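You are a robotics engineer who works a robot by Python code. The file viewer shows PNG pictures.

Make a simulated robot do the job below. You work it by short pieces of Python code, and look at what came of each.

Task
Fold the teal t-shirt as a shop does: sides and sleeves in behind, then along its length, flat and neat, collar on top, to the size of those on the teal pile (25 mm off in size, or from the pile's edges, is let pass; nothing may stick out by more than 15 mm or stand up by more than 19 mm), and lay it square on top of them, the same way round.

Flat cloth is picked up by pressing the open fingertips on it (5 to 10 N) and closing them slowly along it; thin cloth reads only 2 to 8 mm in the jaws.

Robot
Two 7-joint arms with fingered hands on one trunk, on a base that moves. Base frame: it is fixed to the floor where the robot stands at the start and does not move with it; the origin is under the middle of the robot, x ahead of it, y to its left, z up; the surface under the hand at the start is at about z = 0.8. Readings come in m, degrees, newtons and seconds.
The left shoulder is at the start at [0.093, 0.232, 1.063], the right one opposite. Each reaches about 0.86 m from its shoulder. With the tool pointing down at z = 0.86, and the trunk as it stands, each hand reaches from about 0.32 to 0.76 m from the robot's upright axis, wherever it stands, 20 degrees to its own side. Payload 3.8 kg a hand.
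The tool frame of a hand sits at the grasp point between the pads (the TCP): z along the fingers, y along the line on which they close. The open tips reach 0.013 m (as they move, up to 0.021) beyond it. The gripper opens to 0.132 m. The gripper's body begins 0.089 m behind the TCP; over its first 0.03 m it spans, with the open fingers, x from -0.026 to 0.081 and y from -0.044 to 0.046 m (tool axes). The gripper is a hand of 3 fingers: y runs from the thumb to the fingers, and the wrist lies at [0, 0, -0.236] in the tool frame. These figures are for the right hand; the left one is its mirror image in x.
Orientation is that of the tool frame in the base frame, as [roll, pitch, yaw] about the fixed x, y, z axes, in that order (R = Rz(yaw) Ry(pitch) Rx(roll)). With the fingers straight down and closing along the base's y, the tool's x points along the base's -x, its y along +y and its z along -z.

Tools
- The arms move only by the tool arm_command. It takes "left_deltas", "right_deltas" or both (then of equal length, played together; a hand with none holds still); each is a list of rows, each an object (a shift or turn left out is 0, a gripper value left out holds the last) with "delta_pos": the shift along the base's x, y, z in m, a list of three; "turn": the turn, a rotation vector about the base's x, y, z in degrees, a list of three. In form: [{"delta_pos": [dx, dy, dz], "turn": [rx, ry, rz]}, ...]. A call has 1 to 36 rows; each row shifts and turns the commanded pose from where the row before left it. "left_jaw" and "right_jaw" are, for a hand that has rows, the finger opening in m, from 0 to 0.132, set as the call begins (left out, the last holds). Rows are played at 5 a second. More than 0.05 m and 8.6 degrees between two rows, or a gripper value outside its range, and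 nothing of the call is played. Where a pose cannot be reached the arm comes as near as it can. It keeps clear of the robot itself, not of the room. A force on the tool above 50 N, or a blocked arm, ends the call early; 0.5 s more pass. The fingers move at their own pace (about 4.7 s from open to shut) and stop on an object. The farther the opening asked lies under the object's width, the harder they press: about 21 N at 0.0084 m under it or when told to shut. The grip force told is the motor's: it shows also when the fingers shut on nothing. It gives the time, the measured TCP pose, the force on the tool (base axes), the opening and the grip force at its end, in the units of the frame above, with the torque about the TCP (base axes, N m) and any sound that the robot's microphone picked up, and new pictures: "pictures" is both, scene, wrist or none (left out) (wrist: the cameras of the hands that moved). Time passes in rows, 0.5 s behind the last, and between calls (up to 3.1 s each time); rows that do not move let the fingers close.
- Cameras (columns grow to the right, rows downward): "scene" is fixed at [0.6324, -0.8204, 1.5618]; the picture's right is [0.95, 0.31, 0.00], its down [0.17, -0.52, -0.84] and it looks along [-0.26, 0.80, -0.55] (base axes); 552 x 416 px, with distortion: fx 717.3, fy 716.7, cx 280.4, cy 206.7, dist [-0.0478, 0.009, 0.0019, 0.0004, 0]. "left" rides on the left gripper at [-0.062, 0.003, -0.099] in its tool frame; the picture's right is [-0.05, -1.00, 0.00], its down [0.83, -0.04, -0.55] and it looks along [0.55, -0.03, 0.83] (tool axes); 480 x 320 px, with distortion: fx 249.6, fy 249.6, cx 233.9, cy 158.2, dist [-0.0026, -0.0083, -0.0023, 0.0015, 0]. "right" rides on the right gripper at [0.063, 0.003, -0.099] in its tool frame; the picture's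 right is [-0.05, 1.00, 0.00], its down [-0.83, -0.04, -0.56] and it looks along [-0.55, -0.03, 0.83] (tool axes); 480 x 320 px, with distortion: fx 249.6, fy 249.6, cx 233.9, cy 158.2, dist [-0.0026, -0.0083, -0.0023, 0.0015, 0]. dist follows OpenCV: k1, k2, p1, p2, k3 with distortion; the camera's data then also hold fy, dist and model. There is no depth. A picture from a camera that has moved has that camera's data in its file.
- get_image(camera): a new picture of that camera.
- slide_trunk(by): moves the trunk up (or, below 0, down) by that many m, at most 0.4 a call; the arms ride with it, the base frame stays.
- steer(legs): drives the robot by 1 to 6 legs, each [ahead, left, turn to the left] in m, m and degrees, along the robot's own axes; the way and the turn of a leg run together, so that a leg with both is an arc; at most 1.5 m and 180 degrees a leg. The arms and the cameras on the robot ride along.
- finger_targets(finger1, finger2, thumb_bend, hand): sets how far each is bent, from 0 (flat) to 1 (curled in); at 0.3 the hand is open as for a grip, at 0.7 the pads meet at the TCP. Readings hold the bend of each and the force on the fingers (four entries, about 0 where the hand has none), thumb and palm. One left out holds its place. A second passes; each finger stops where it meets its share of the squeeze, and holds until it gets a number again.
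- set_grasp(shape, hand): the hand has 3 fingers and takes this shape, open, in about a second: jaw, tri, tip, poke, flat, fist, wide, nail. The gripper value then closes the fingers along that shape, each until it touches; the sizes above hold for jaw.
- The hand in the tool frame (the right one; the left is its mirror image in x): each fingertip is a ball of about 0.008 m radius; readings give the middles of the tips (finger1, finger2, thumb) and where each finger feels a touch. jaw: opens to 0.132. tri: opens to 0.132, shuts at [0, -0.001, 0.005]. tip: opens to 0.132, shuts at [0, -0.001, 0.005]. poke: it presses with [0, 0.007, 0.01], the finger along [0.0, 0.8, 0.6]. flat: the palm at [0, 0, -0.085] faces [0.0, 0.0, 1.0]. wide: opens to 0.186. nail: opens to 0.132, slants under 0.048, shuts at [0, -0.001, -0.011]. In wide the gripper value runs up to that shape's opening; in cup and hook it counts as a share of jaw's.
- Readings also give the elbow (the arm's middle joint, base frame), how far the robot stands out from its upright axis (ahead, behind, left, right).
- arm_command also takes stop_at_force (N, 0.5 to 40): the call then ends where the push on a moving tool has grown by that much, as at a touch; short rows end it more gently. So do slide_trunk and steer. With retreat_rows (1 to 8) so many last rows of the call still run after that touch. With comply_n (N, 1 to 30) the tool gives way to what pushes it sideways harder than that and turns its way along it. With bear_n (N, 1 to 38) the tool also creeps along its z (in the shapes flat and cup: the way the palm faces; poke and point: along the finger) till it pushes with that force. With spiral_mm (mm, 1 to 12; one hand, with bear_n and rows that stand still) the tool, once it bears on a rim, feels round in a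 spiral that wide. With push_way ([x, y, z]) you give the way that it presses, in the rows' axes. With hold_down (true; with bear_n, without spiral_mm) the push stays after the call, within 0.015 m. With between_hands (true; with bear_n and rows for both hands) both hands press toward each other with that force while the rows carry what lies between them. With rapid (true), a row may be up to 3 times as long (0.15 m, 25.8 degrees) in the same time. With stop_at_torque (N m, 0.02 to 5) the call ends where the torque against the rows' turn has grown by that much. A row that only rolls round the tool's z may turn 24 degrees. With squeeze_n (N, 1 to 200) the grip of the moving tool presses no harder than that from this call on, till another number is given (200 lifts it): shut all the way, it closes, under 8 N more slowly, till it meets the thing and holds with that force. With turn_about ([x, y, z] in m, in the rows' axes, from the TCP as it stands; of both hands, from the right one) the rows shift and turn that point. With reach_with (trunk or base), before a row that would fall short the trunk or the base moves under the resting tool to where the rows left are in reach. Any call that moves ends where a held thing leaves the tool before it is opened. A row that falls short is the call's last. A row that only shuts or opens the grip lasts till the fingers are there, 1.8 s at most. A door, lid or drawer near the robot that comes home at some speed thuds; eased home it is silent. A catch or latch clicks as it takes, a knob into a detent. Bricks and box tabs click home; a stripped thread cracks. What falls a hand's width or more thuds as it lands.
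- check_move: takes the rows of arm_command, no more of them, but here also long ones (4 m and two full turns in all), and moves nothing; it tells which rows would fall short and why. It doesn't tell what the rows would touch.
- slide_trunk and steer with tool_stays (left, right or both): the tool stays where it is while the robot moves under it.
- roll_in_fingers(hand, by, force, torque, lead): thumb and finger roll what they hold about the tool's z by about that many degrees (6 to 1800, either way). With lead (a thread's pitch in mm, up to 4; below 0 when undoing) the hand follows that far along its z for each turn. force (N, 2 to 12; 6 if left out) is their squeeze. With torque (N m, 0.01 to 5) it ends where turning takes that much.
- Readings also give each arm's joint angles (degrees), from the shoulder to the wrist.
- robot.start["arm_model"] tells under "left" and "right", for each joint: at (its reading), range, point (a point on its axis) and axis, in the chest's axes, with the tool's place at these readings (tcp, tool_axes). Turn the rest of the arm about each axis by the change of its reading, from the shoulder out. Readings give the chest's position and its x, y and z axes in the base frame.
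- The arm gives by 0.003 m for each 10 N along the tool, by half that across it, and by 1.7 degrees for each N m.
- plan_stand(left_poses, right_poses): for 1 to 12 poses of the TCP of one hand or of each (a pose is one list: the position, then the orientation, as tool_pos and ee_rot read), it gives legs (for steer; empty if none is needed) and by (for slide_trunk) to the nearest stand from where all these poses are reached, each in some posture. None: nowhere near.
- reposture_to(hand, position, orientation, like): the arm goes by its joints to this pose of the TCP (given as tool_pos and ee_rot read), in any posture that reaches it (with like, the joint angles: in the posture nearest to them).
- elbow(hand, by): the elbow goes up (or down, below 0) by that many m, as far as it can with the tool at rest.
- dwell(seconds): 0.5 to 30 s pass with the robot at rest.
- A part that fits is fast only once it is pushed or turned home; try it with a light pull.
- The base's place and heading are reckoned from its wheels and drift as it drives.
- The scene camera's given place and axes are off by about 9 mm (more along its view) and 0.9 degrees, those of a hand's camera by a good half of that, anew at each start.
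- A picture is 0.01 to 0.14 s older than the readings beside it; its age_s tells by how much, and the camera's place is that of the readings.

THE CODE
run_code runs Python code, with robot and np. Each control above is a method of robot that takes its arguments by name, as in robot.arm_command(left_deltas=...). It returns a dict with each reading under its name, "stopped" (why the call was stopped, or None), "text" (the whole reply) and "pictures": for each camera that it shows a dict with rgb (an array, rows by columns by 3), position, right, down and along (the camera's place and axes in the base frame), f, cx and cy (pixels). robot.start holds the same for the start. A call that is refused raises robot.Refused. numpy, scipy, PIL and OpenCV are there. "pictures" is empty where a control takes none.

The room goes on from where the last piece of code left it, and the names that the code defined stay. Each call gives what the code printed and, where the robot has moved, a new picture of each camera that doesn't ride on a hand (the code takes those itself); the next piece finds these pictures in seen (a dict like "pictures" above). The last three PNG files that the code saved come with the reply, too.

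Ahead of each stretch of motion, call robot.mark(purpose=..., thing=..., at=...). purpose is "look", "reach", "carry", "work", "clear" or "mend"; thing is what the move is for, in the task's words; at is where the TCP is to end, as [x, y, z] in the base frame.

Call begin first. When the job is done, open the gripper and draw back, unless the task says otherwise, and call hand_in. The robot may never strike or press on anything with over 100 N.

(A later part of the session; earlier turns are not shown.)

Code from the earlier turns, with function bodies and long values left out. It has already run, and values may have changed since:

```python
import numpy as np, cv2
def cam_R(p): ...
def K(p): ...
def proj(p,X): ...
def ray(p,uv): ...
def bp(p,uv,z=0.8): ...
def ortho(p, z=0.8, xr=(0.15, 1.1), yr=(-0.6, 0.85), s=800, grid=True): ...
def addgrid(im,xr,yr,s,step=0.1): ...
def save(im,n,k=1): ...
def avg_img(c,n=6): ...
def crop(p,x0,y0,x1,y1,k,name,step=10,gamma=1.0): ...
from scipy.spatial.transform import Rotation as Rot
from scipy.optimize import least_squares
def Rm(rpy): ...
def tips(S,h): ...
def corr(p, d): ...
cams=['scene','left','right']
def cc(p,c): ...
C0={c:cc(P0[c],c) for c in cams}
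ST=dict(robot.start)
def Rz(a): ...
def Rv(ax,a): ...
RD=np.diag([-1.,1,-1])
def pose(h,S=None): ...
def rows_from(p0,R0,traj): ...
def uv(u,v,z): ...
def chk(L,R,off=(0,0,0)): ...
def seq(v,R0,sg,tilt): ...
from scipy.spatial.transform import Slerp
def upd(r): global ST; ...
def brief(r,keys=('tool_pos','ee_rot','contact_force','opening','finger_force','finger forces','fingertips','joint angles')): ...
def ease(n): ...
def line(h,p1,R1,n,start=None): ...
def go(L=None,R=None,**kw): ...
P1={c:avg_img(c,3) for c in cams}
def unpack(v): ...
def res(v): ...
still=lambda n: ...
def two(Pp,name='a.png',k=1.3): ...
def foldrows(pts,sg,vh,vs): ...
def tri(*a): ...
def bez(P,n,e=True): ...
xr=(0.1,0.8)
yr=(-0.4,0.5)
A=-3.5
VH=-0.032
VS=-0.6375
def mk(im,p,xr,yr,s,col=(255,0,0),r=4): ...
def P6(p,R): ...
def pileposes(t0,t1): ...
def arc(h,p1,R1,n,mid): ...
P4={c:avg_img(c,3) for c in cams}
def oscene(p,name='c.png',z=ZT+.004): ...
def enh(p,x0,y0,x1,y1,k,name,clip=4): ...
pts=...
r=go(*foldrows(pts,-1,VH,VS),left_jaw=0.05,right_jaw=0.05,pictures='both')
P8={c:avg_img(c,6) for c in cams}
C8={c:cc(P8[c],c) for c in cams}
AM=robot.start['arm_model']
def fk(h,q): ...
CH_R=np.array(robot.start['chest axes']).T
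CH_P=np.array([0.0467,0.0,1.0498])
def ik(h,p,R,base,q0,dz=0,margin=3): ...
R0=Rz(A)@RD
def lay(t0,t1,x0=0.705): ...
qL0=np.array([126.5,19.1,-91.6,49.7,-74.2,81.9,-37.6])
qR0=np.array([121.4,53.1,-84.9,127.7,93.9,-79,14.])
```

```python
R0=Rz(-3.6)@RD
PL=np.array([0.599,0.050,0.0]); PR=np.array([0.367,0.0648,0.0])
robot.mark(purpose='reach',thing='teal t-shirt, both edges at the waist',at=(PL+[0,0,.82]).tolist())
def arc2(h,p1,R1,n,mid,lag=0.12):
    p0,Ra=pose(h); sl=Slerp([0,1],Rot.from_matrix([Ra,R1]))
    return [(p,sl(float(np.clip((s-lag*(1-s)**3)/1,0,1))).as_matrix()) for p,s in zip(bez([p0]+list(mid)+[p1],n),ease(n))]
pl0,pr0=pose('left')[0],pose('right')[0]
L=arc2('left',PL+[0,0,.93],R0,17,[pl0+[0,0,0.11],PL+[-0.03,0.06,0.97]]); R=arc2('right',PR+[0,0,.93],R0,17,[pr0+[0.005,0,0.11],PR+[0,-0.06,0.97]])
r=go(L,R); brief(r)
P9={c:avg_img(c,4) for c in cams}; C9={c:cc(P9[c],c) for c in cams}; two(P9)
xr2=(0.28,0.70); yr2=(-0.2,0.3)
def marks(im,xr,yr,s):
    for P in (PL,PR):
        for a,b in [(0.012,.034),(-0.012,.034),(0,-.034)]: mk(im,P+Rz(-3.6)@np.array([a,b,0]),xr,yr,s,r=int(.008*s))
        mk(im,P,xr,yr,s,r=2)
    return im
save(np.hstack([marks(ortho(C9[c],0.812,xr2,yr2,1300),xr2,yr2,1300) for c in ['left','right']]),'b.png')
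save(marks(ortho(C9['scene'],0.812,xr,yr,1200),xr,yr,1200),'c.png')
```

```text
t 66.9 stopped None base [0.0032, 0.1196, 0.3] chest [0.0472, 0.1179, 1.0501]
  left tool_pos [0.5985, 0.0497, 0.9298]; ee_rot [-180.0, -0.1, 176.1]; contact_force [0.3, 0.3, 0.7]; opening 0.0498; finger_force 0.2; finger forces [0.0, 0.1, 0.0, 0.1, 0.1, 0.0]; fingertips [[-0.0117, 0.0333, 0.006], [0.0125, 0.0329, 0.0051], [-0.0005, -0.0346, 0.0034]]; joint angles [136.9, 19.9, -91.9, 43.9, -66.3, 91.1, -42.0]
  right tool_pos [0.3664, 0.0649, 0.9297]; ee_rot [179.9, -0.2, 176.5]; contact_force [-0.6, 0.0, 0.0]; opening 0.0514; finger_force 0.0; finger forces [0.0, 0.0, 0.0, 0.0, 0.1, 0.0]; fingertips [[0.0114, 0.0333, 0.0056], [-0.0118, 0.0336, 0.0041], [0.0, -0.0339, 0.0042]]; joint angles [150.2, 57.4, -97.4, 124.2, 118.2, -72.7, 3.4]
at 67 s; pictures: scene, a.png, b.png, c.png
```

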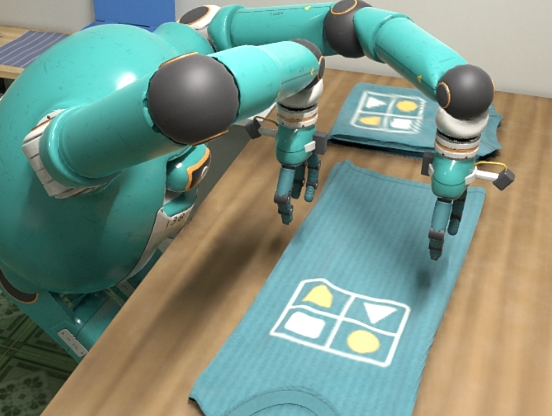

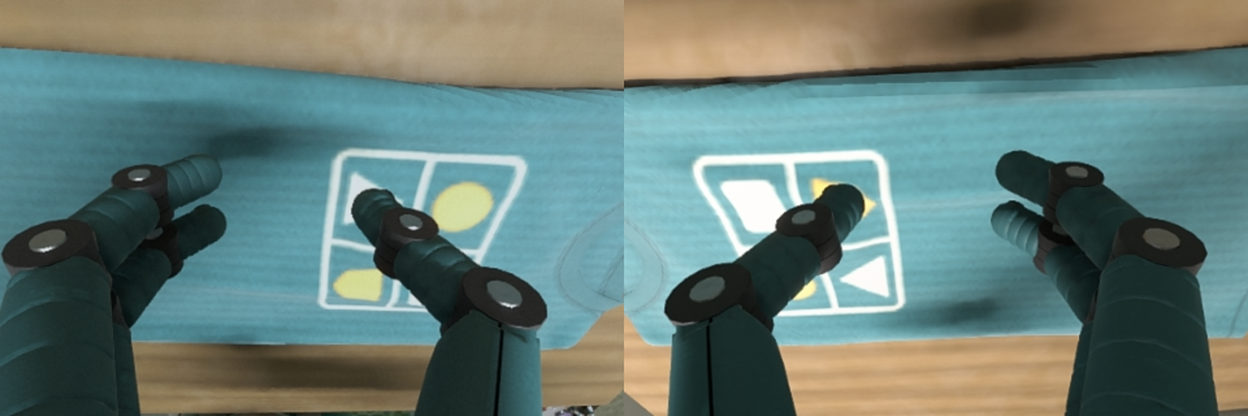

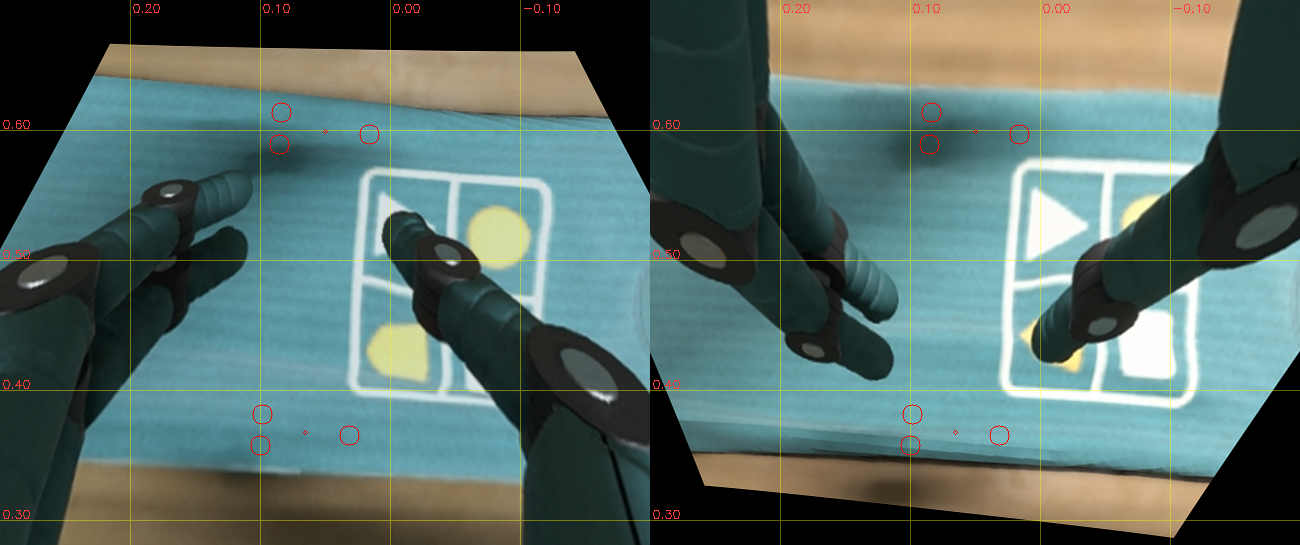

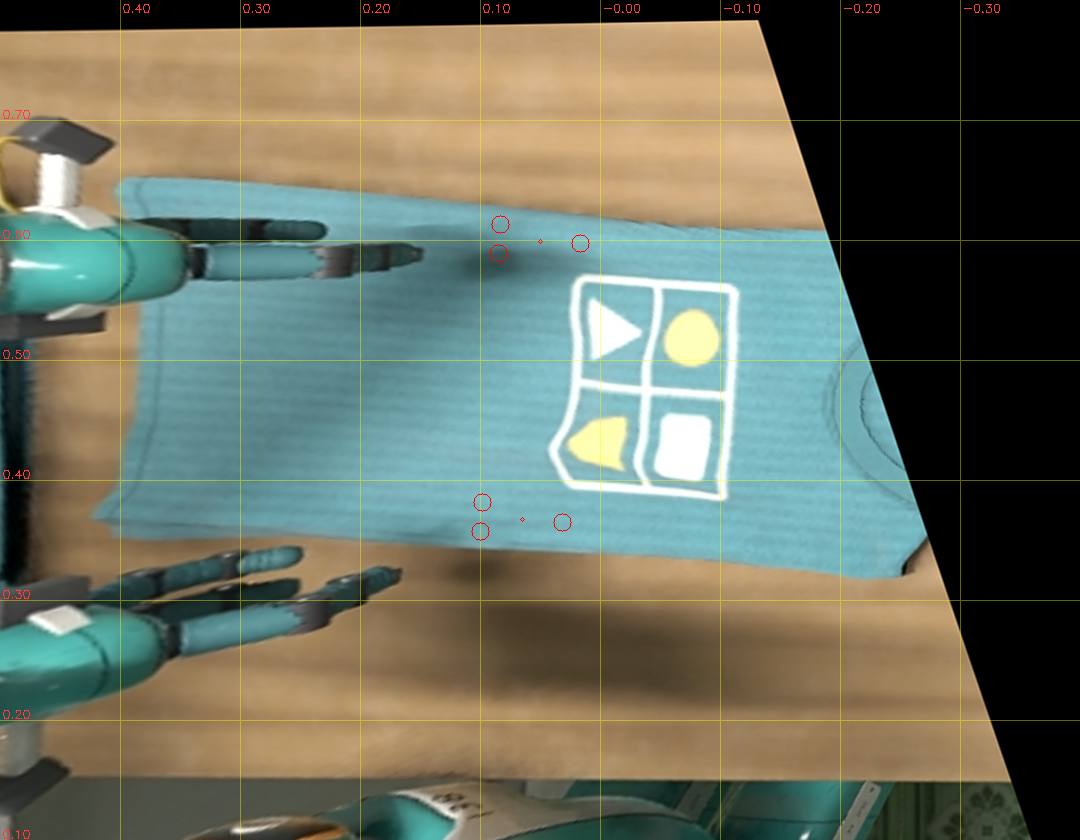

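```python
PL=np.array([0.599,0.052,0.0]); PR=np.array([0.368,0.0665,0.0])
r=go(line('left',PL+[0,0,.829],R0,7),line('right',PR+[0,0,.829],R0,7)); brief(r)
r=upd(robot.arm_command(left_deltas=still(6),right_deltas=still(6),bear_n=7.5,pictures='both')); brief(r); two(r['pictures']); print(r['left_ft_torque'],r['right_ft_torque'])
```

```text
t 68.8 stopped None base [0.0032, 0.1196, 0.3] chest [0.0473, 0.1179, 1.0497]
  left tool_pos [0.5989, 0.0521, 0.8293]; ee_rot [180.0, 0.0, 176.5]; contact_force [0.4, 0.2, 0.6]; opening 0.0498; finger_force 0.1; finger forces [0.0, 0.1, 0.1, 0.0, 0.0, 0.0]; fingertips [[-0.0117, 0.0333, 0.006], [0.0125, 0.0329, 0.0051], [-0.0005, -0.0346, 0.0034]]; joint angles [128.7, 19.9, -94.6, 50.0, -70.6, 81.3, -38.4]
  right tool_pos [0.3682, 0.0661, 0.8297]; ee_rot [180.0, 0.2, 176.3]; contact_force [0.0, 0.0, 0.4]; opening 0.0514; finger_force 0.1; finger forces [0.0, 0.0, 0.0, 0.0, 0.0, 0.0]; fingertips [[0.0114, 0.0333, 0.0056], [-0.0118, 0.0336, 0.0041], [0.0, -0.0339, 0.0042]]; joint angles [142.1, 51.5, -105.8, 127.3, 102.9, -61.9, 11.3]
t 70.5 stopped None base [0.0032, 0.1196, 0.3] chest [0.0463, 0.1178, 1.0498]
  left tool_pos [0.5987, 0.0523, 0.8212]; ee_rot [179.7, 0.2, 176.6]; contact_force [0.2, 0.6, 6.3]; opening 0.05; finger_force 0.1; finger forces [0.1, 0.1, 0.0, 0.0, 0.0, 0.0]; fingertips [[-0.0122, 0.0325, 0.0054], [0.0125, 0.0329, 0.0051], [-0.0005, -0.0346, 0.0034]]; joint angles [128.0, 19.6, -94.9, 50.0, -71.1, 80.7, -38.2]
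  right tool_pos [0.3685, 0.0668, 0.8195]; ee_rot [179.7, 0.4, 176.3]; contact_force [-0.2, -0.8, 8.2]; opening 0.0496; finger_force 0.0; finger forces [0.0, 0.0, 0.0, 0.0, 0.1, 0.1]; fingertips [[0.0114, 0.0333, 0.0056], [-0.0121, 0.0327, 0.0046], [-0.0006, -0.0348, 0.0036]]; joint angles [140.9, 50.9, -106.4, 127.3, 100.9, -61.1, 12.2]
[0.12, -0.04, 0.01] [0.03, -0.12, -0.01]
at 70 s; pictures: scene, a.png
```

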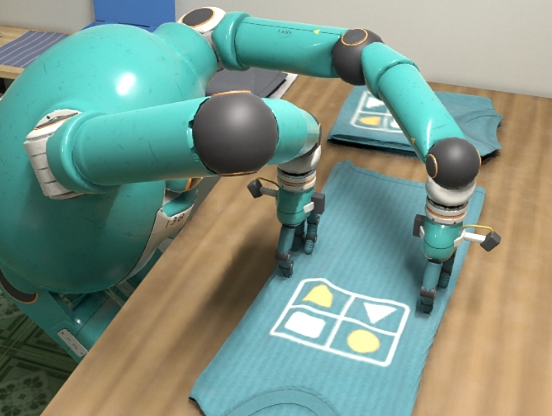

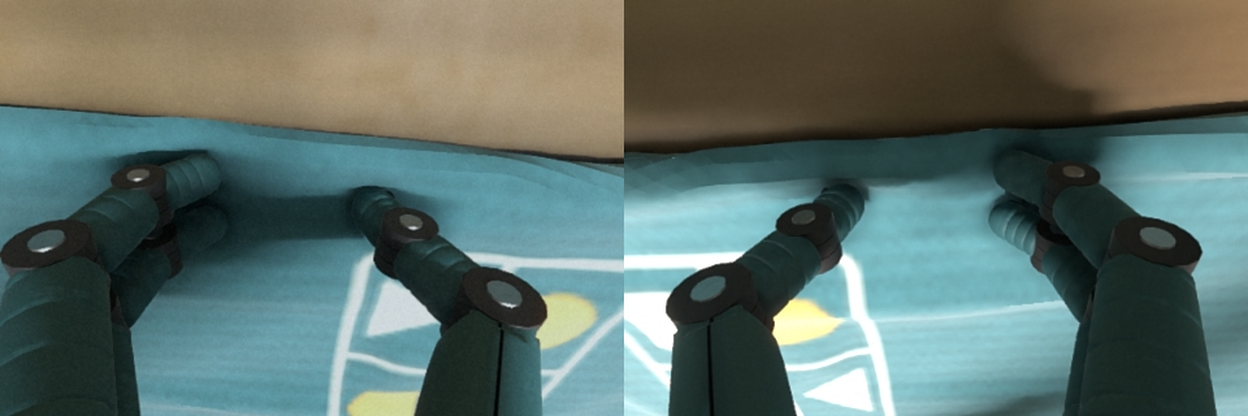

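```python
e2=Rz(-3.6)@np.array([0,1.,0]); e1=Rz(-3.6)@np.array([1.,0,0])
robot.mark(purpose='work',thing='teal t-shirt, pinch up the waist',at=(PL-0.02*e2+[0,0,.82]).tolist())
rows=[{'delta_pos':(-e2*0.0022).tolist()} for _ in range(9)]+still(4)
r=upd(robot.arm_command(left_deltas=rows,right_deltas=rows,left_jaw=0,right_jaw=0,bear_n=8,pictures='both')); brief(r)
two(r['pictures']); save(r['pictures']['scene']['rgb'],'b.png',2)
```

```text
t 73.3 stopped None base [0.0031, 0.1196, 0.3] chest [0.0462, 0.118, 1.0498]
  left tool_pos [0.598, 0.0324, 0.8215]; ee_rot [179.8, 0.2, 176.6]; contact_force [0.2, 1.7, 7.0]; opening 0.006; finger_force 20.9; finger forces [0.1, 0.0, 0.0, 0.0, 0.0, 0.0]; fingertips [[-0.0119, 0.0139, 0.0052], [0.0123, 0.0126, 0.0057], [0.0007, -0.0073, 0.0039]]; joint angles [128.2, 15.3, -94.5, 44.3, -70.8, 81.8, -39.4]
  right tool_pos [0.3671, 0.0471, 0.8196]; ee_rot [179.9, 0.3, 176.3]; contact_force [-0.3, 0.8, 7.2]; opening 0.0034; finger_force 21.1; finger forces [0.0, 0.0, 0.1, 0.1, 0.1, 0.0]; fingertips [[0.0127, 0.0089, 0.0058], [-0.0115, 0.0097, 0.0049], [0.0, -0.0088, 0.0045]]; joint angles [140.5, 54.6, -107.1, 129.7, 100.0, -61.4, 10.9]
at 73 s; pictures: scene, a.png, b.png
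```

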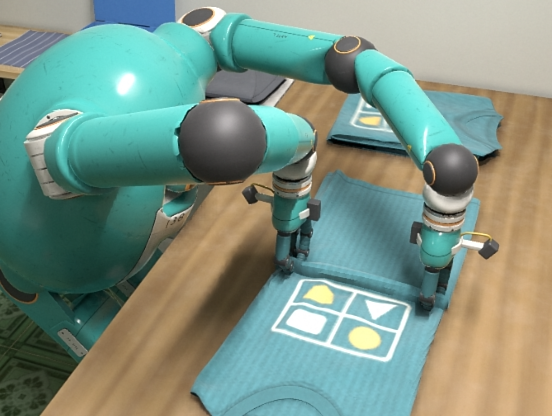

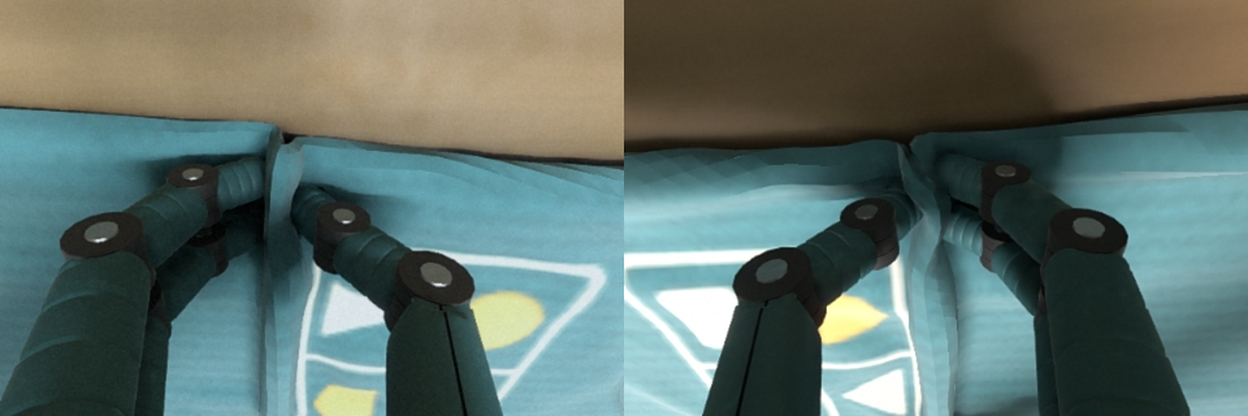

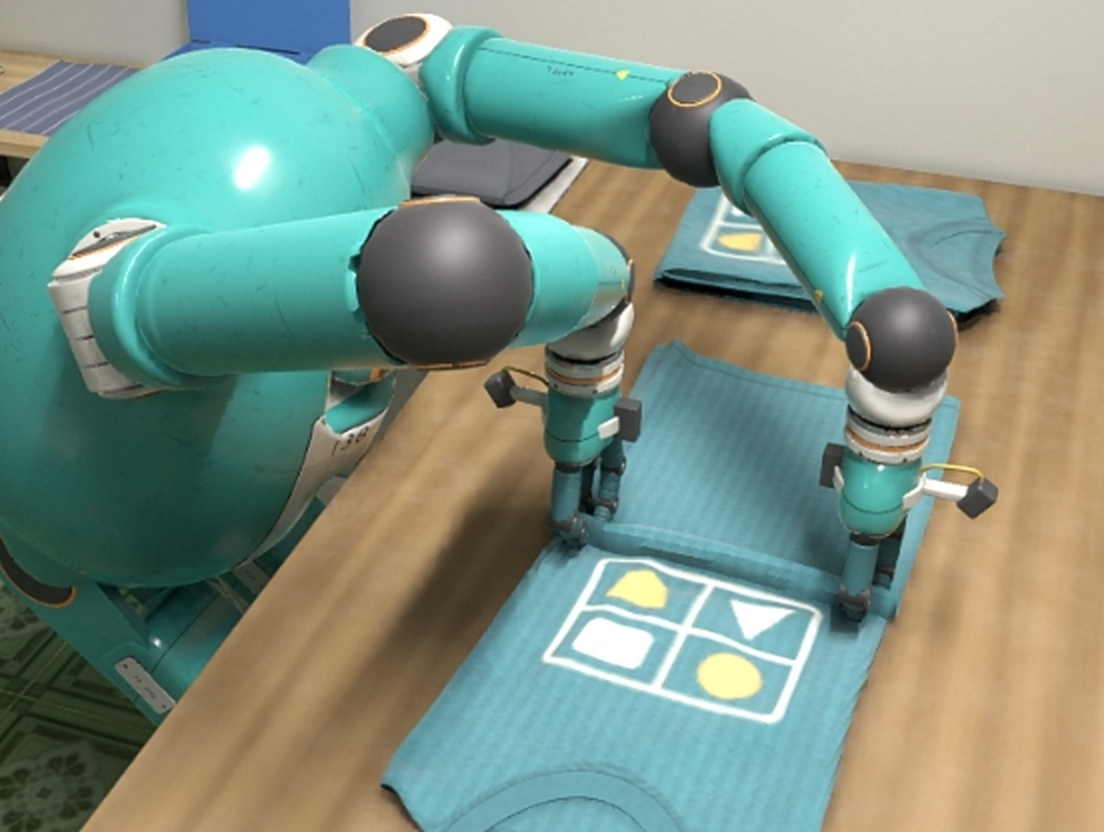

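```python
BASE0=(0.0,0.1179,0.0)
D=np.linalg.norm((pose('left')[0]-pose('right')[0])[:2]); CEN=(pose('left')[0]+pose('right')[0])/2; d_=pose('left')[0]-pose('right')[0]; YAW0=np.degrees(np.arctan2(d_[1],d_[0])); print(D,CEN,YAW0)
def pair(c,yaw,tl,tr,d):
    Y=Rz(yaw); ex=Y@np.array([1.,0,0]); c=np.array(c,float)
    return (c+ex*d/2,Y@Rv([1,0,0],-tl)@RD),(c-ex*d/2,Y@Rv([1,0,0],-tr)@RD)
def track(seq_,base,qL,qR,show=True):
    for s in seq_:
        (pl,Rl),(pr,Rr)=pair(*s)
        qL,eL,elL=ik('left',pl,Rl,base,qL); qR,eR,elR=ik('right',pr,Rr,base,qR)
        if show: print('  ',np.round(s[0],2),s[1:4],qL.round(),round(eL,1),elL.round(2),'|',qR.round(),round(eR,1),elR.round(2))
    return qL,qR
qL,qR=np.array(ST['left_joint angles']),np.array(ST['right_joint angles'])
for tl_,tr_ in [(45,0),(55,-20),(55,-35)]:
    sq=[([CEN[0],CEN[1],0.82+0.38*s],YAW0,tl_*s,tr_*s,D) for s in (.25,.5,.75,.9,1)]
    track(sq,BASE0,qL,qR); ps=[pair(*s) for s in sq]; chk([p[0] for p in ps],[p[1] for p in ps])
```

```text
0.2313674566571539 [0.4825 0.0398 0.8206] -3.64275796603874
   [0.48 0.04 0.91] (np.float64(-3.64275796603874), 11.25, 0.0) [133.  26. -87.  52. -65.  82. -40.] 0.0 [0.4  0.3  1.14] | [149.  60. -99. 127. 116. -72.   3.] 0.0 [ 0.34 -0.24  1.23]
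   [0.48 0.04 1.01] (np.float64(-3.64275796603874), 22.5, 0.0) [136.  32. -80.  52. -59.  84. -42.] 0.0 [0.4  0.33 1.17] | [157.  63. -93. 119. 128. -83.  -3.] 0.0 [ 0.31 -0.25  1.26]
   [0.48 0.04 1.1 ] (np.float64(-3.64275796603874), 33.75, 0.0) [140.  34. -74.  45. -53.  87. -45.] 0.0 [0.39 0.34 1.19] | [163.  62. -89. 106. 135. -96.  -7.] 0.0 [ 0.29 -0.24  1.29]
   [0.48 0.04 1.16] (np.float64(-3.64275796603874), 40.5, 0.0) [143.  32. -70.  36. -50.  90. -47.] 0.0 [0.38 0.33 1.21] | [ 167.   59.  -87.   96.  138. -104.  -10.] 0.0 [ 0.28 -0.22  1.31]
   [0.48 0.04 1.2 ] (np.float64(-3.64275796603874), 45, 0) [146.  30. -68.  26. -48.  93. -50.] 0.0 [0.37 0.31 1.22] | [ 167.   57.  -83.   88.  138. -111.  -10.] 0.0 [ 0.28 -0.21  1.31]
every row is in reach
left fingertips at the last pose, as now bent (base frame): [[0.61, 0.037, 1.183], [0.586, 0.038, 1.184], [0.597, 0.023, 1.199]]
right fingertips at the last pose, as now bent (base frame): [[0.356, 0.056, 1.192], [0.38, 0.056, 1.192], [0.367, 0.037, 1.193]]
   [0.48 0.04 0.91] (np.float64(-3.64275796603874), 13.75, -5.0) [132.  28. -86.  55. -65.  80. -40.] 0.0 [0.41 0.32 1.13] | [148.  64. -99. 129. 114. -68.   2.] 0.0 [ 0.33 -0.26  1.23]
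   [0.48 0.04 1.01] (np.float64(-3.64275796603874), 27.5, -10.0) [134.  35. -78.  56. -58.  80. -42.] 0.0 [0.4  0.35 1.16] | [154.  70. -91. 123. 127. -76.  -5.] 0.0 [ 0.3  -0.29  1.25]
   [0.48 0.04 1.1 ] (np.float64(-3.64275796603874), 41.25, -15.0) [136.  38. -70.  52. -51.  81. -44.] 0.0 [0.4  0.37 1.18] | [160.  72. -85. 113. 136. -85.  -9.] 0.0 [ 0.28 -0.29  1.26]
   [0.48 0.04 1.16] (np.float64(-3.64275796603874), 49.5, -18.0) [137.  39. -66.  47. -47.  81. -46.] 0.0 [0.39 0.37 1.19] | [163.  72. -83. 104. 140. -90. -11.] 0.0 [ 0.27 -0.29  1.28]
   [0.48 0.04 1.2 ] (np.float64(-3.64275796603874), 55, -20) [138.  38. -63.  43. -45.  82. -46.] 0.0 [0.39 0.37 1.19] | [165.  70. -82.  98. 142. -94. -12.] 0.0 [ 0.26 -0.28  1.28]
every row is in reach
left fingertips at the last pose, as now bent (base frame): [[0.61, 0.035, 1.182], [0.586, 0.036, 1.183], [0.598, 0.024, 1.201]]
right fingertips at the last pose, as now bent (base frame): [[0.356, 0.057, 1.196], [0.38, 0.057, 1.196], [0.367, 0.039, 1.19]]
   [0.48 0.04 0.91] (np.float64(-3.64275796603874), 13.75, -8.75) [132.  28. -86.  55. -65.  80. -40.] 0.0 [0.41 0.32 1.13] | [147.  67. -98. 131. 114. -65.   1.] 0.0 [ 0.32 -0.28  1.22]
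   [0.48 0.04 1.01] (np.float64(-3.64275796603874), 27.5, -17.5) [134.  35. -78.  56. -58.  80. -42.] 0.0 [0.4  0.35 1.16] | [152.  76. -90. 127. 127. -70.  -7.] 0.0 [ 0.29 -0.31  1.23]
   [0.48 0.04 1.1 ] (np.float64(-3.64275796603874), 41.25, -26.25) [136.  38. -70.  52. -51.  81. -44.] 0.0 [0.4  0.37 1.18] | [156.  80. -84. 118. 137. -75. -12.] 0.0 [ 0.26 -0.33  1.24]
   [0.48 0.04 1.16] (np.float64(-3.64275796603874), 49.5, -31.5) [137.  39. -66.  47. -47.  81. -46.] 0.0 [0.39 0.37 1.19] | [159.  81. -81. 111. 142. -79. -14.] 0.0 [ 0.25 -0.33  1.25]
   [0.48 0.04 1.2 ] (np.float64(-3.64275796603874), 55, -35) [138.  38. -63.  43. -45.  82. -46.] 0.0 [0.39 0.37 1.19] | [160.  80. -79. 106. 145. -81. -15.] 0.0 [ 0.25 -0.33  1.25]
every row is in reach
left fingertips at the last pose, as now bent (base frame): [[0.61, 0.035, 1.182], [0.586, 0.036, 1.183], [0.598, 0.024, 1.201]]
right fingertips at the last pose, as now bent (base frame): [[0.356, 0.057, 1.198], [0.38, 0.057, 1.199], [0.367, 0.041, 1.189]]
at 73 s; pictures: scene
```

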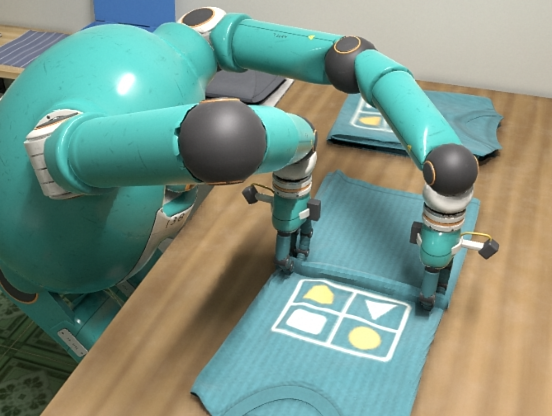

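```python
robot.mark(purpose='work',thing='teal t-shirt, lift it by the waist to fold it along its length',at=[0.598,0.033,1.195])
D2=D+0.002
def liftrow(z,dd):
    s=(z-0.82)/0.375; return pair([CEN[0],CEN[1],z],YAW0,48*s,-3*s,dd)
zs=[0.825,0.832,0.843,0.857,0.873,0.891,0.91,0.93,0.948,0.962,0.97]
ps=[liftrow(z,D+0.002*min(1,(i+1)/3)) for i,z in enumerate(zs)]
r=go([p[0] for p in ps],[p[1] for p in ps],pictures='both'); brief(r); two(r['pictures']); save(r['pictures']['scene']['rgb'],'b.png',2)
```

```text
t 76.0 stopped None base [0.0032, 0.1196, 0.3] chest [0.0472, 0.1176, 1.0497]
  left tool_pos [0.5987, 0.0323, 0.9663]; ee_rot [-160.2, -0.1, 176.1]; contact_force [0.1, 0.0, -0.1]; opening 0.006; finger_force 20.8; finger forces [0.0, 0.1, 0.0, 0.1, 0.0, 0.0]; fingertips [[-0.0122, 0.0136, 0.004], [0.0123, 0.0126, 0.0057], [0.0007, -0.0073, 0.0039]]; joint angles [133.3, 31.0, -81.6, 54.7, -62.0, 81.3, -41.0]
  right tool_pos [0.3663, 0.0468, 0.9677]; ee_rot [178.7, -0.3, 176.3]; contact_force [-0.4, -0.1, -0.4]; opening 0.0024; finger_force 21.0; finger forces [0.0, 0.0, 0.0, 0.0, 0.1, 0.0]; fingertips [[0.0127, 0.0089, 0.0058], [-0.0115, 0.0097, 0.0049], [0.0, -0.0088, 0.0045]]; joint angles [153.0, 63.1, -95.1, 123.8, 122.8, -76.9, -0.5]
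at 77 s; pictures: scene, a.png, b.png
```

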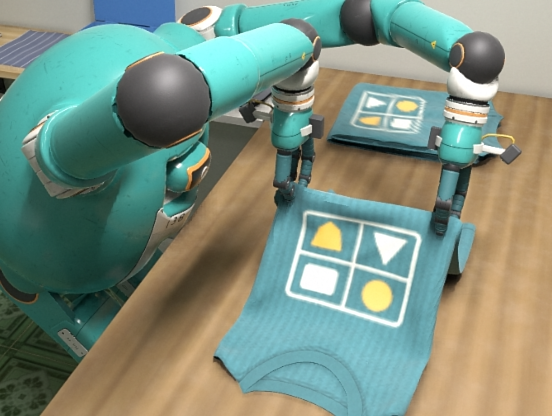

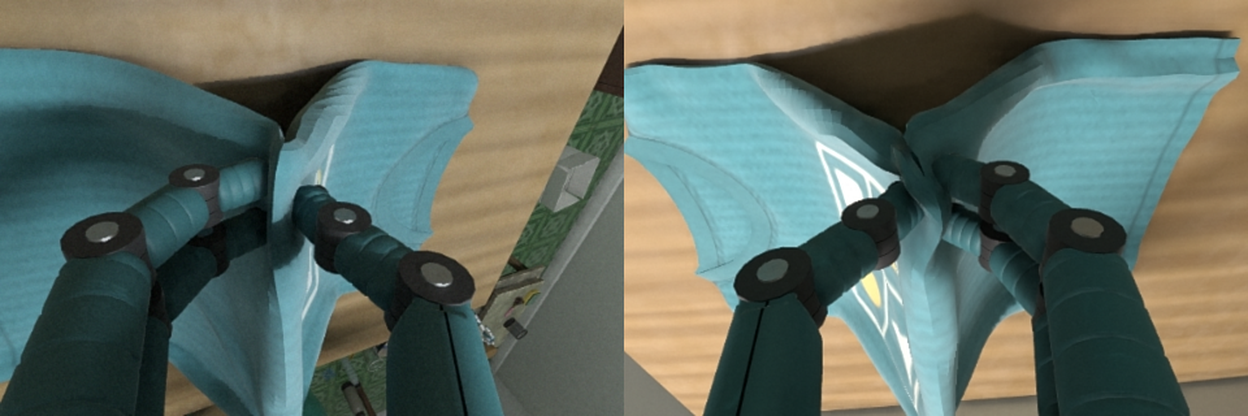

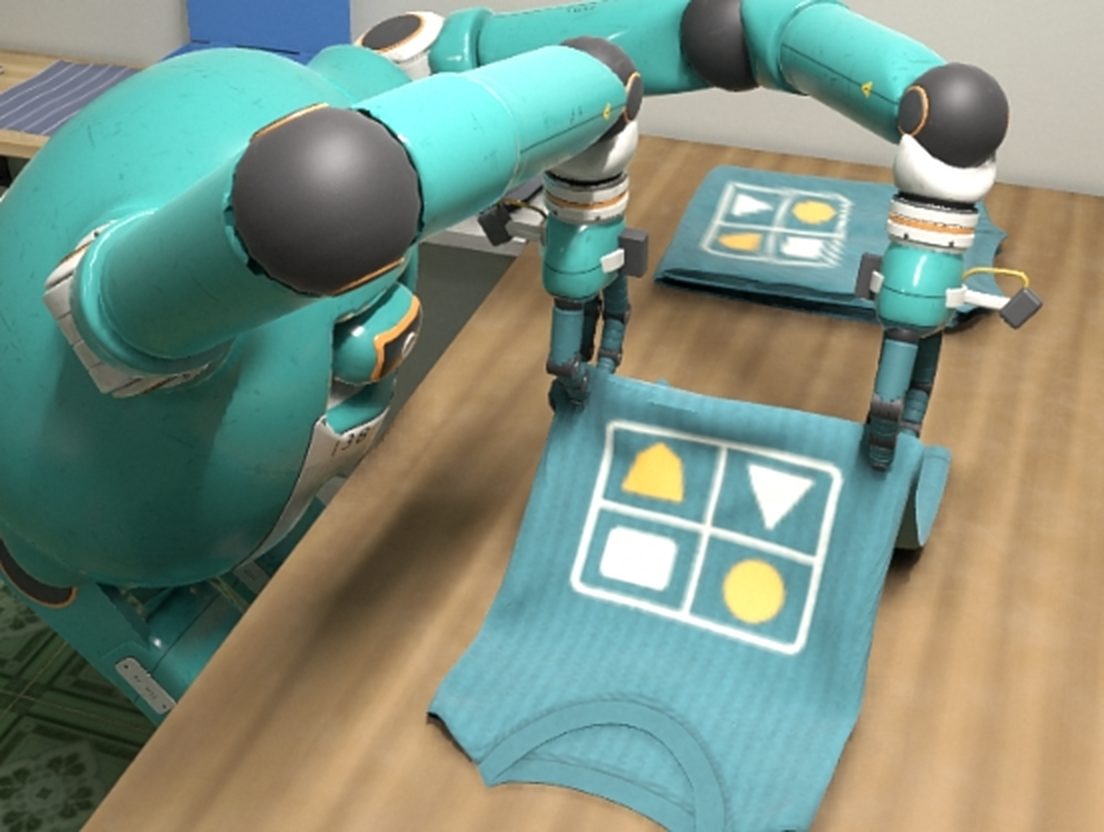

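```python
ps=[liftrow(0.967+(1.2-0.967)*s,D2) for s in ease(16)]
r=go([p[0] for p in ps],[p[1] for p in ps]); brief(r)
PA={c:avg_img(c,3) for c in cams}; two(PA); save(PA['scene']['rgb'],'b.png',2)
```

```text
t 83.7 stopped None base [0.0032, 0.1196, 0.3] chest [0.0472, 0.1174, 1.0498]
  left tool_pos [0.5988, 0.0322, 1.1997]; ee_rot [-131.5, -0.2, 176.4]; contact_force [-0.6, 0.5, -0.4]; opening 0.0062; finger_force 20.9; finger forces [0.1, 0.0, 0.0, 0.1, 0.0, 0.0]; fingertips [[-0.0122, 0.0136, 0.004], [0.012, 0.0124, 0.0037], [-0.0001, -0.009, 0.0038]]; joint angles [142.5, 33.1, -64.6, 33.3, -48.5, 89.3, -47.9]
  right tool_pos [0.3664, 0.0468, 1.1993]; ee_rot [177.1, 0.2, 176.5]; contact_force [-0.1, -0.3, -0.7]; opening 0.0024; finger_force 20.5; finger forces [0.0, 0.1, 0.0, 0.0, 0.0, 0.1]; fingertips [[0.0127, 0.0089, 0.0058], [-0.012, 0.009, 0.0048], [0.0, -0.0088, 0.0045]]; joint angles [163.5, 58.4, -77.1, 89.9, 136.9, -110.3, -7.9]
at 87 s; pictures: scene, a.png, b.png
```

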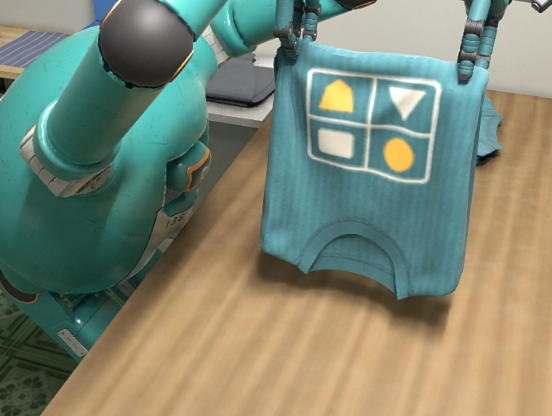

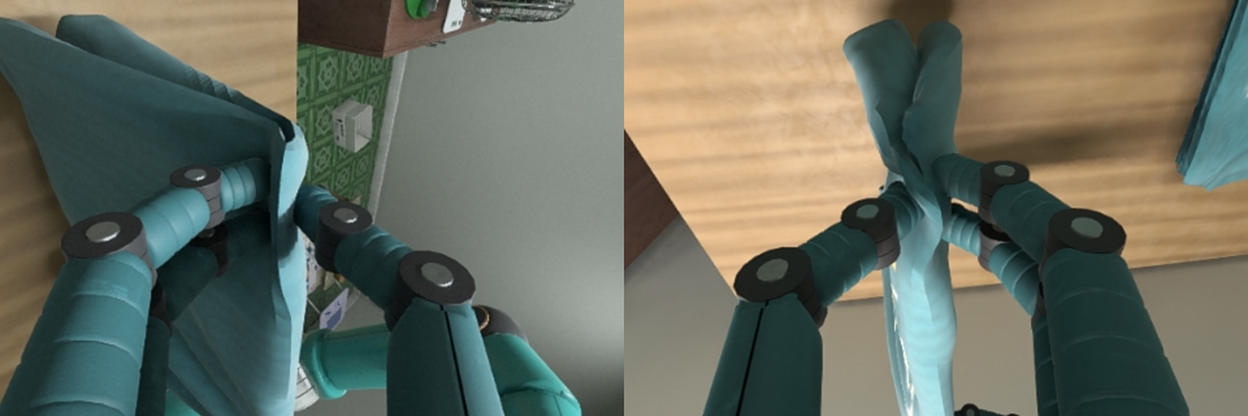

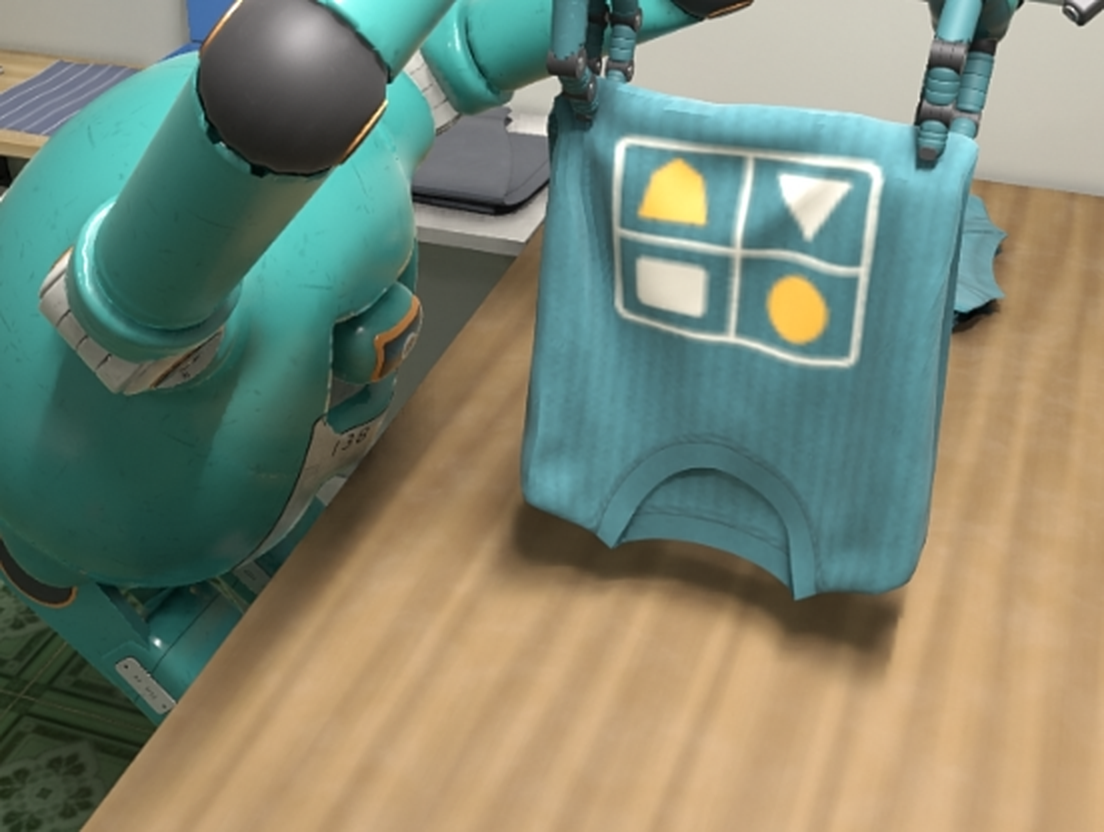

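```python
for z in (0.87,0.9,0.93): print('box back corner',z,bp(C0['scene'],[(175,28),(95,21)],z)[:,:2].ravel())
print('wall', tri((cc(P1['left'],'left'),(118,301)),(cc(P4['left'],'left'),(168,268))))
def to_now(p,R,base):
    Rb=Rz(-base[2]); return Rb@(np.array(p)-[base[0],base[1],0])+[BASE0[0],BASE0[1],0],Rb@R
def after(base):
    c=Rz(base[2])@(np.array([CEN[0],CEN[1],1.2])-[BASE0[0],BASE0[1],0])+[base[0],base[1],0]; return c,YAW0+base[2]
YP=0.631
def swing(base,n,xe=0.71,te=80):
    c0,y0=after(base); out=[]
    for s in ease(n):
        c=bez([c0,c0*0.4+np.array([xe,YP,1.2])*0.6+[0.02,-0.03,0],[xe,YP,1.2]],1000,False)[min(999,max(0,int(s*1000)-1))]
        out.append((c,y0+(91-y0)*s,48+(te-48)*s,-3+(te+3)*s**1.3,D2))
    return out
laypts=[([0.66,YP,1.17],91,78,78,D2),([0.58,YP,1.10],91,68,68,D2),([0.46,YP,0.98],91,48,48,D2),([0.36,YP,0.88],91,30,30,D2),([0.335,YP,0.865],91,25,25,D2),([0.30,YP,0.87],91,20,20,D2)]
qL,qR=np.array(ST['left_joint angles']),np.array(ST['right_joint angles'])
for base in [(0,0.23,20)]:
    sq=swing(base,8)+laypts; track(sq,base,qL,qR)
    ps=[pair(*s) for s in sq]; chk([to_now(*p[0],base) for p in ps],[to_now(*p[1],base) for p in ps])
```

```text
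box back corner 0.87 [-0.2153  0.8655 -0.4517  0.8485]
box back corner 0.9 [-0.1782  0.7917 -0.4043  0.7755]
box back corner 0.93 [-0.1411  0.7179 -0.3569  0.7024]
wall (array([0.9054, 0.9369, 0.7791]), [[0.0, 0.0], [-0.0, -0.0]])
   [0.51 0.35 1.2 ] (np.float64(22.626067410015295), np.float64(50.6875), np.float64(0.31540154377738094)) [141.  36. -65.  32. -49.  87. -47.] 0.0 [0.28 0.58 1.2 ] | [ 166.   54.  -84.   82.  135. -112.  -21.] 0.0 [0.38 0.03 1.31]
   [0.54 0.38 1.2 ] (np.float64(31.51905224581288), np.float64(54.5), np.float64(7.451304092119557)) [139.  40. -65.  32. -50.  81. -46.] 0.0 [0.28 0.6  1.2 ] | [ 167.   48.  -92.   73.  130. -112.  -39.] 10.3 [0.38 0.07 1.31]
   [0.58 0.43 1.2 ] (np.float64(42.1614767214395), np.float64(59.0625), np.float64(17.863750923862007)) [136.  46. -65.  35. -52.  73. -42.] 0.0 [0.26 0.64 1.19] | [ 167.   39.  -98.   62.  120. -112.  -60.] 17.0 [0.36 0.12 1.31]
   [0.62 0.48 1.2 ] (np.float64(53.67862101698063), np.float64(64.0), np.float64(30.708474448783775)) [133.  52. -66.  41. -54.  62. -37.] 0.0 [0.25 0.67 1.17] | [ 167.   23. -111.   41.  113. -112.  -85.] 1.0 [0.34 0.2  1.29]
   [0.65 0.52 1.2 ] (np.float64(65.19576531252177), np.float64(68.9375), np.float64(44.81733767589488)) [130.  58. -68.  48. -58.  51. -29.] 0.0 [0.23 0.7  1.16] | [ 165.   17. -115.   36.  103. -102.  -98.] 0.0 [0.33 0.23 1.27]
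   [0.68 0.57 1.2 ] (np.float64(75.83818978814838), np.float64(73.5), np.float64(58.78532779590407)) [129.  63. -72.  54. -65.  39. -19.] 0.0 [0.21 0.72 1.16] | [ 164.   16. -119.   41.   93.  -87.  -99.] 0.0 [0.33 0.24 1.26]
   [0.7  0.61 1.2 ] (np.float64(84.73117462394596), np.float64(77.3125), np.float64(71.05456558327415)) [130.  66. -78.  58. -74.  29.  -5.] 0.0 [0.19 0.73 1.16] | [ 162.   16. -124.   47.   83.  -74.  -94.] 0.0 [0.34 0.24 1.26]
   [0.71 0.63 1.2 ] (np.float64(91.0), np.float64(80.0), np.float64(80.0)) [131.  67. -84.  61. -86.  23.  10.] 0.0 [0.19 0.73 1.17] | [ 160.   15. -128.   48.   74.  -65.  -88.] 0.0 [0.35 0.24 1.25]
   [0.66 0.63 1.17] (91, 78, 78) [130.  78. -85.  78. -99.  23.  25.] 0.0 [0.13 0.76 1.16] | [ 165.   16. -127.   63.   74.  -70.  -78.] 0.0 [0.33 0.23 1.27]
   [0.58 0.63 1.1 ] (91, 68, 68) [ 129.   91.  -88.   97. -100.   30.   30.] 0.0 [0.06 0.78 1.16] | [ 167.   16. -121.   77.   80.  -76.  -70.] 0.0 [0.32 0.23 1.28]
   [0.46 0.63 0.98] (91, 48, 48) [126. 105. -92. 114. -92.  42.  24.] 0.0 [-0.01  0.79  1.15] | [ 164.   14. -112.   87.   93.  -77.  -61.] 0.0 [0.32 0.24 1.27]
   [0.36 0.63 0.88] (91, 30, 30) [121. 112. -96. 122. -89.  50.  20.] 0.0 [-0.05  0.79  1.14] | [ 157.   10. -106.   91.  101.  -73.  -54.] 0.0 [0.33 0.27 1.23]
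   [0.34 0.63 0.86] (91, 25, 25) [121. 113. -97. 123. -88.  54.  18.] 0.0 [-0.06  0.79  1.14] | [ 156.    9. -104.   92.  103.  -72.  -53.] 0.0 [0.34 0.27 1.22]
   [0.3  0.63 0.87] (91, 20, 20) [121. 116. -96. 125. -84.  61.  16.] 0.0 [-0.08  0.78  1.14] | [ 156.    9. -100.   92.  107.  -72.  -53.] 0.0 [0.34 0.27 1.22]
every row is in reach
left fingertips at the last pose, as now bent (base frame): [[0.451, 0.517, 0.862], [0.444, 0.494, 0.862], [0.467, 0.499, 0.869]]
right fingertips at the last pose, as now bent (base frame): [[0.371, 0.272, 0.862], [0.379, 0.295, 0.862], [0.39, 0.278, 0.869]]
at 91 s; pictures: scene
```

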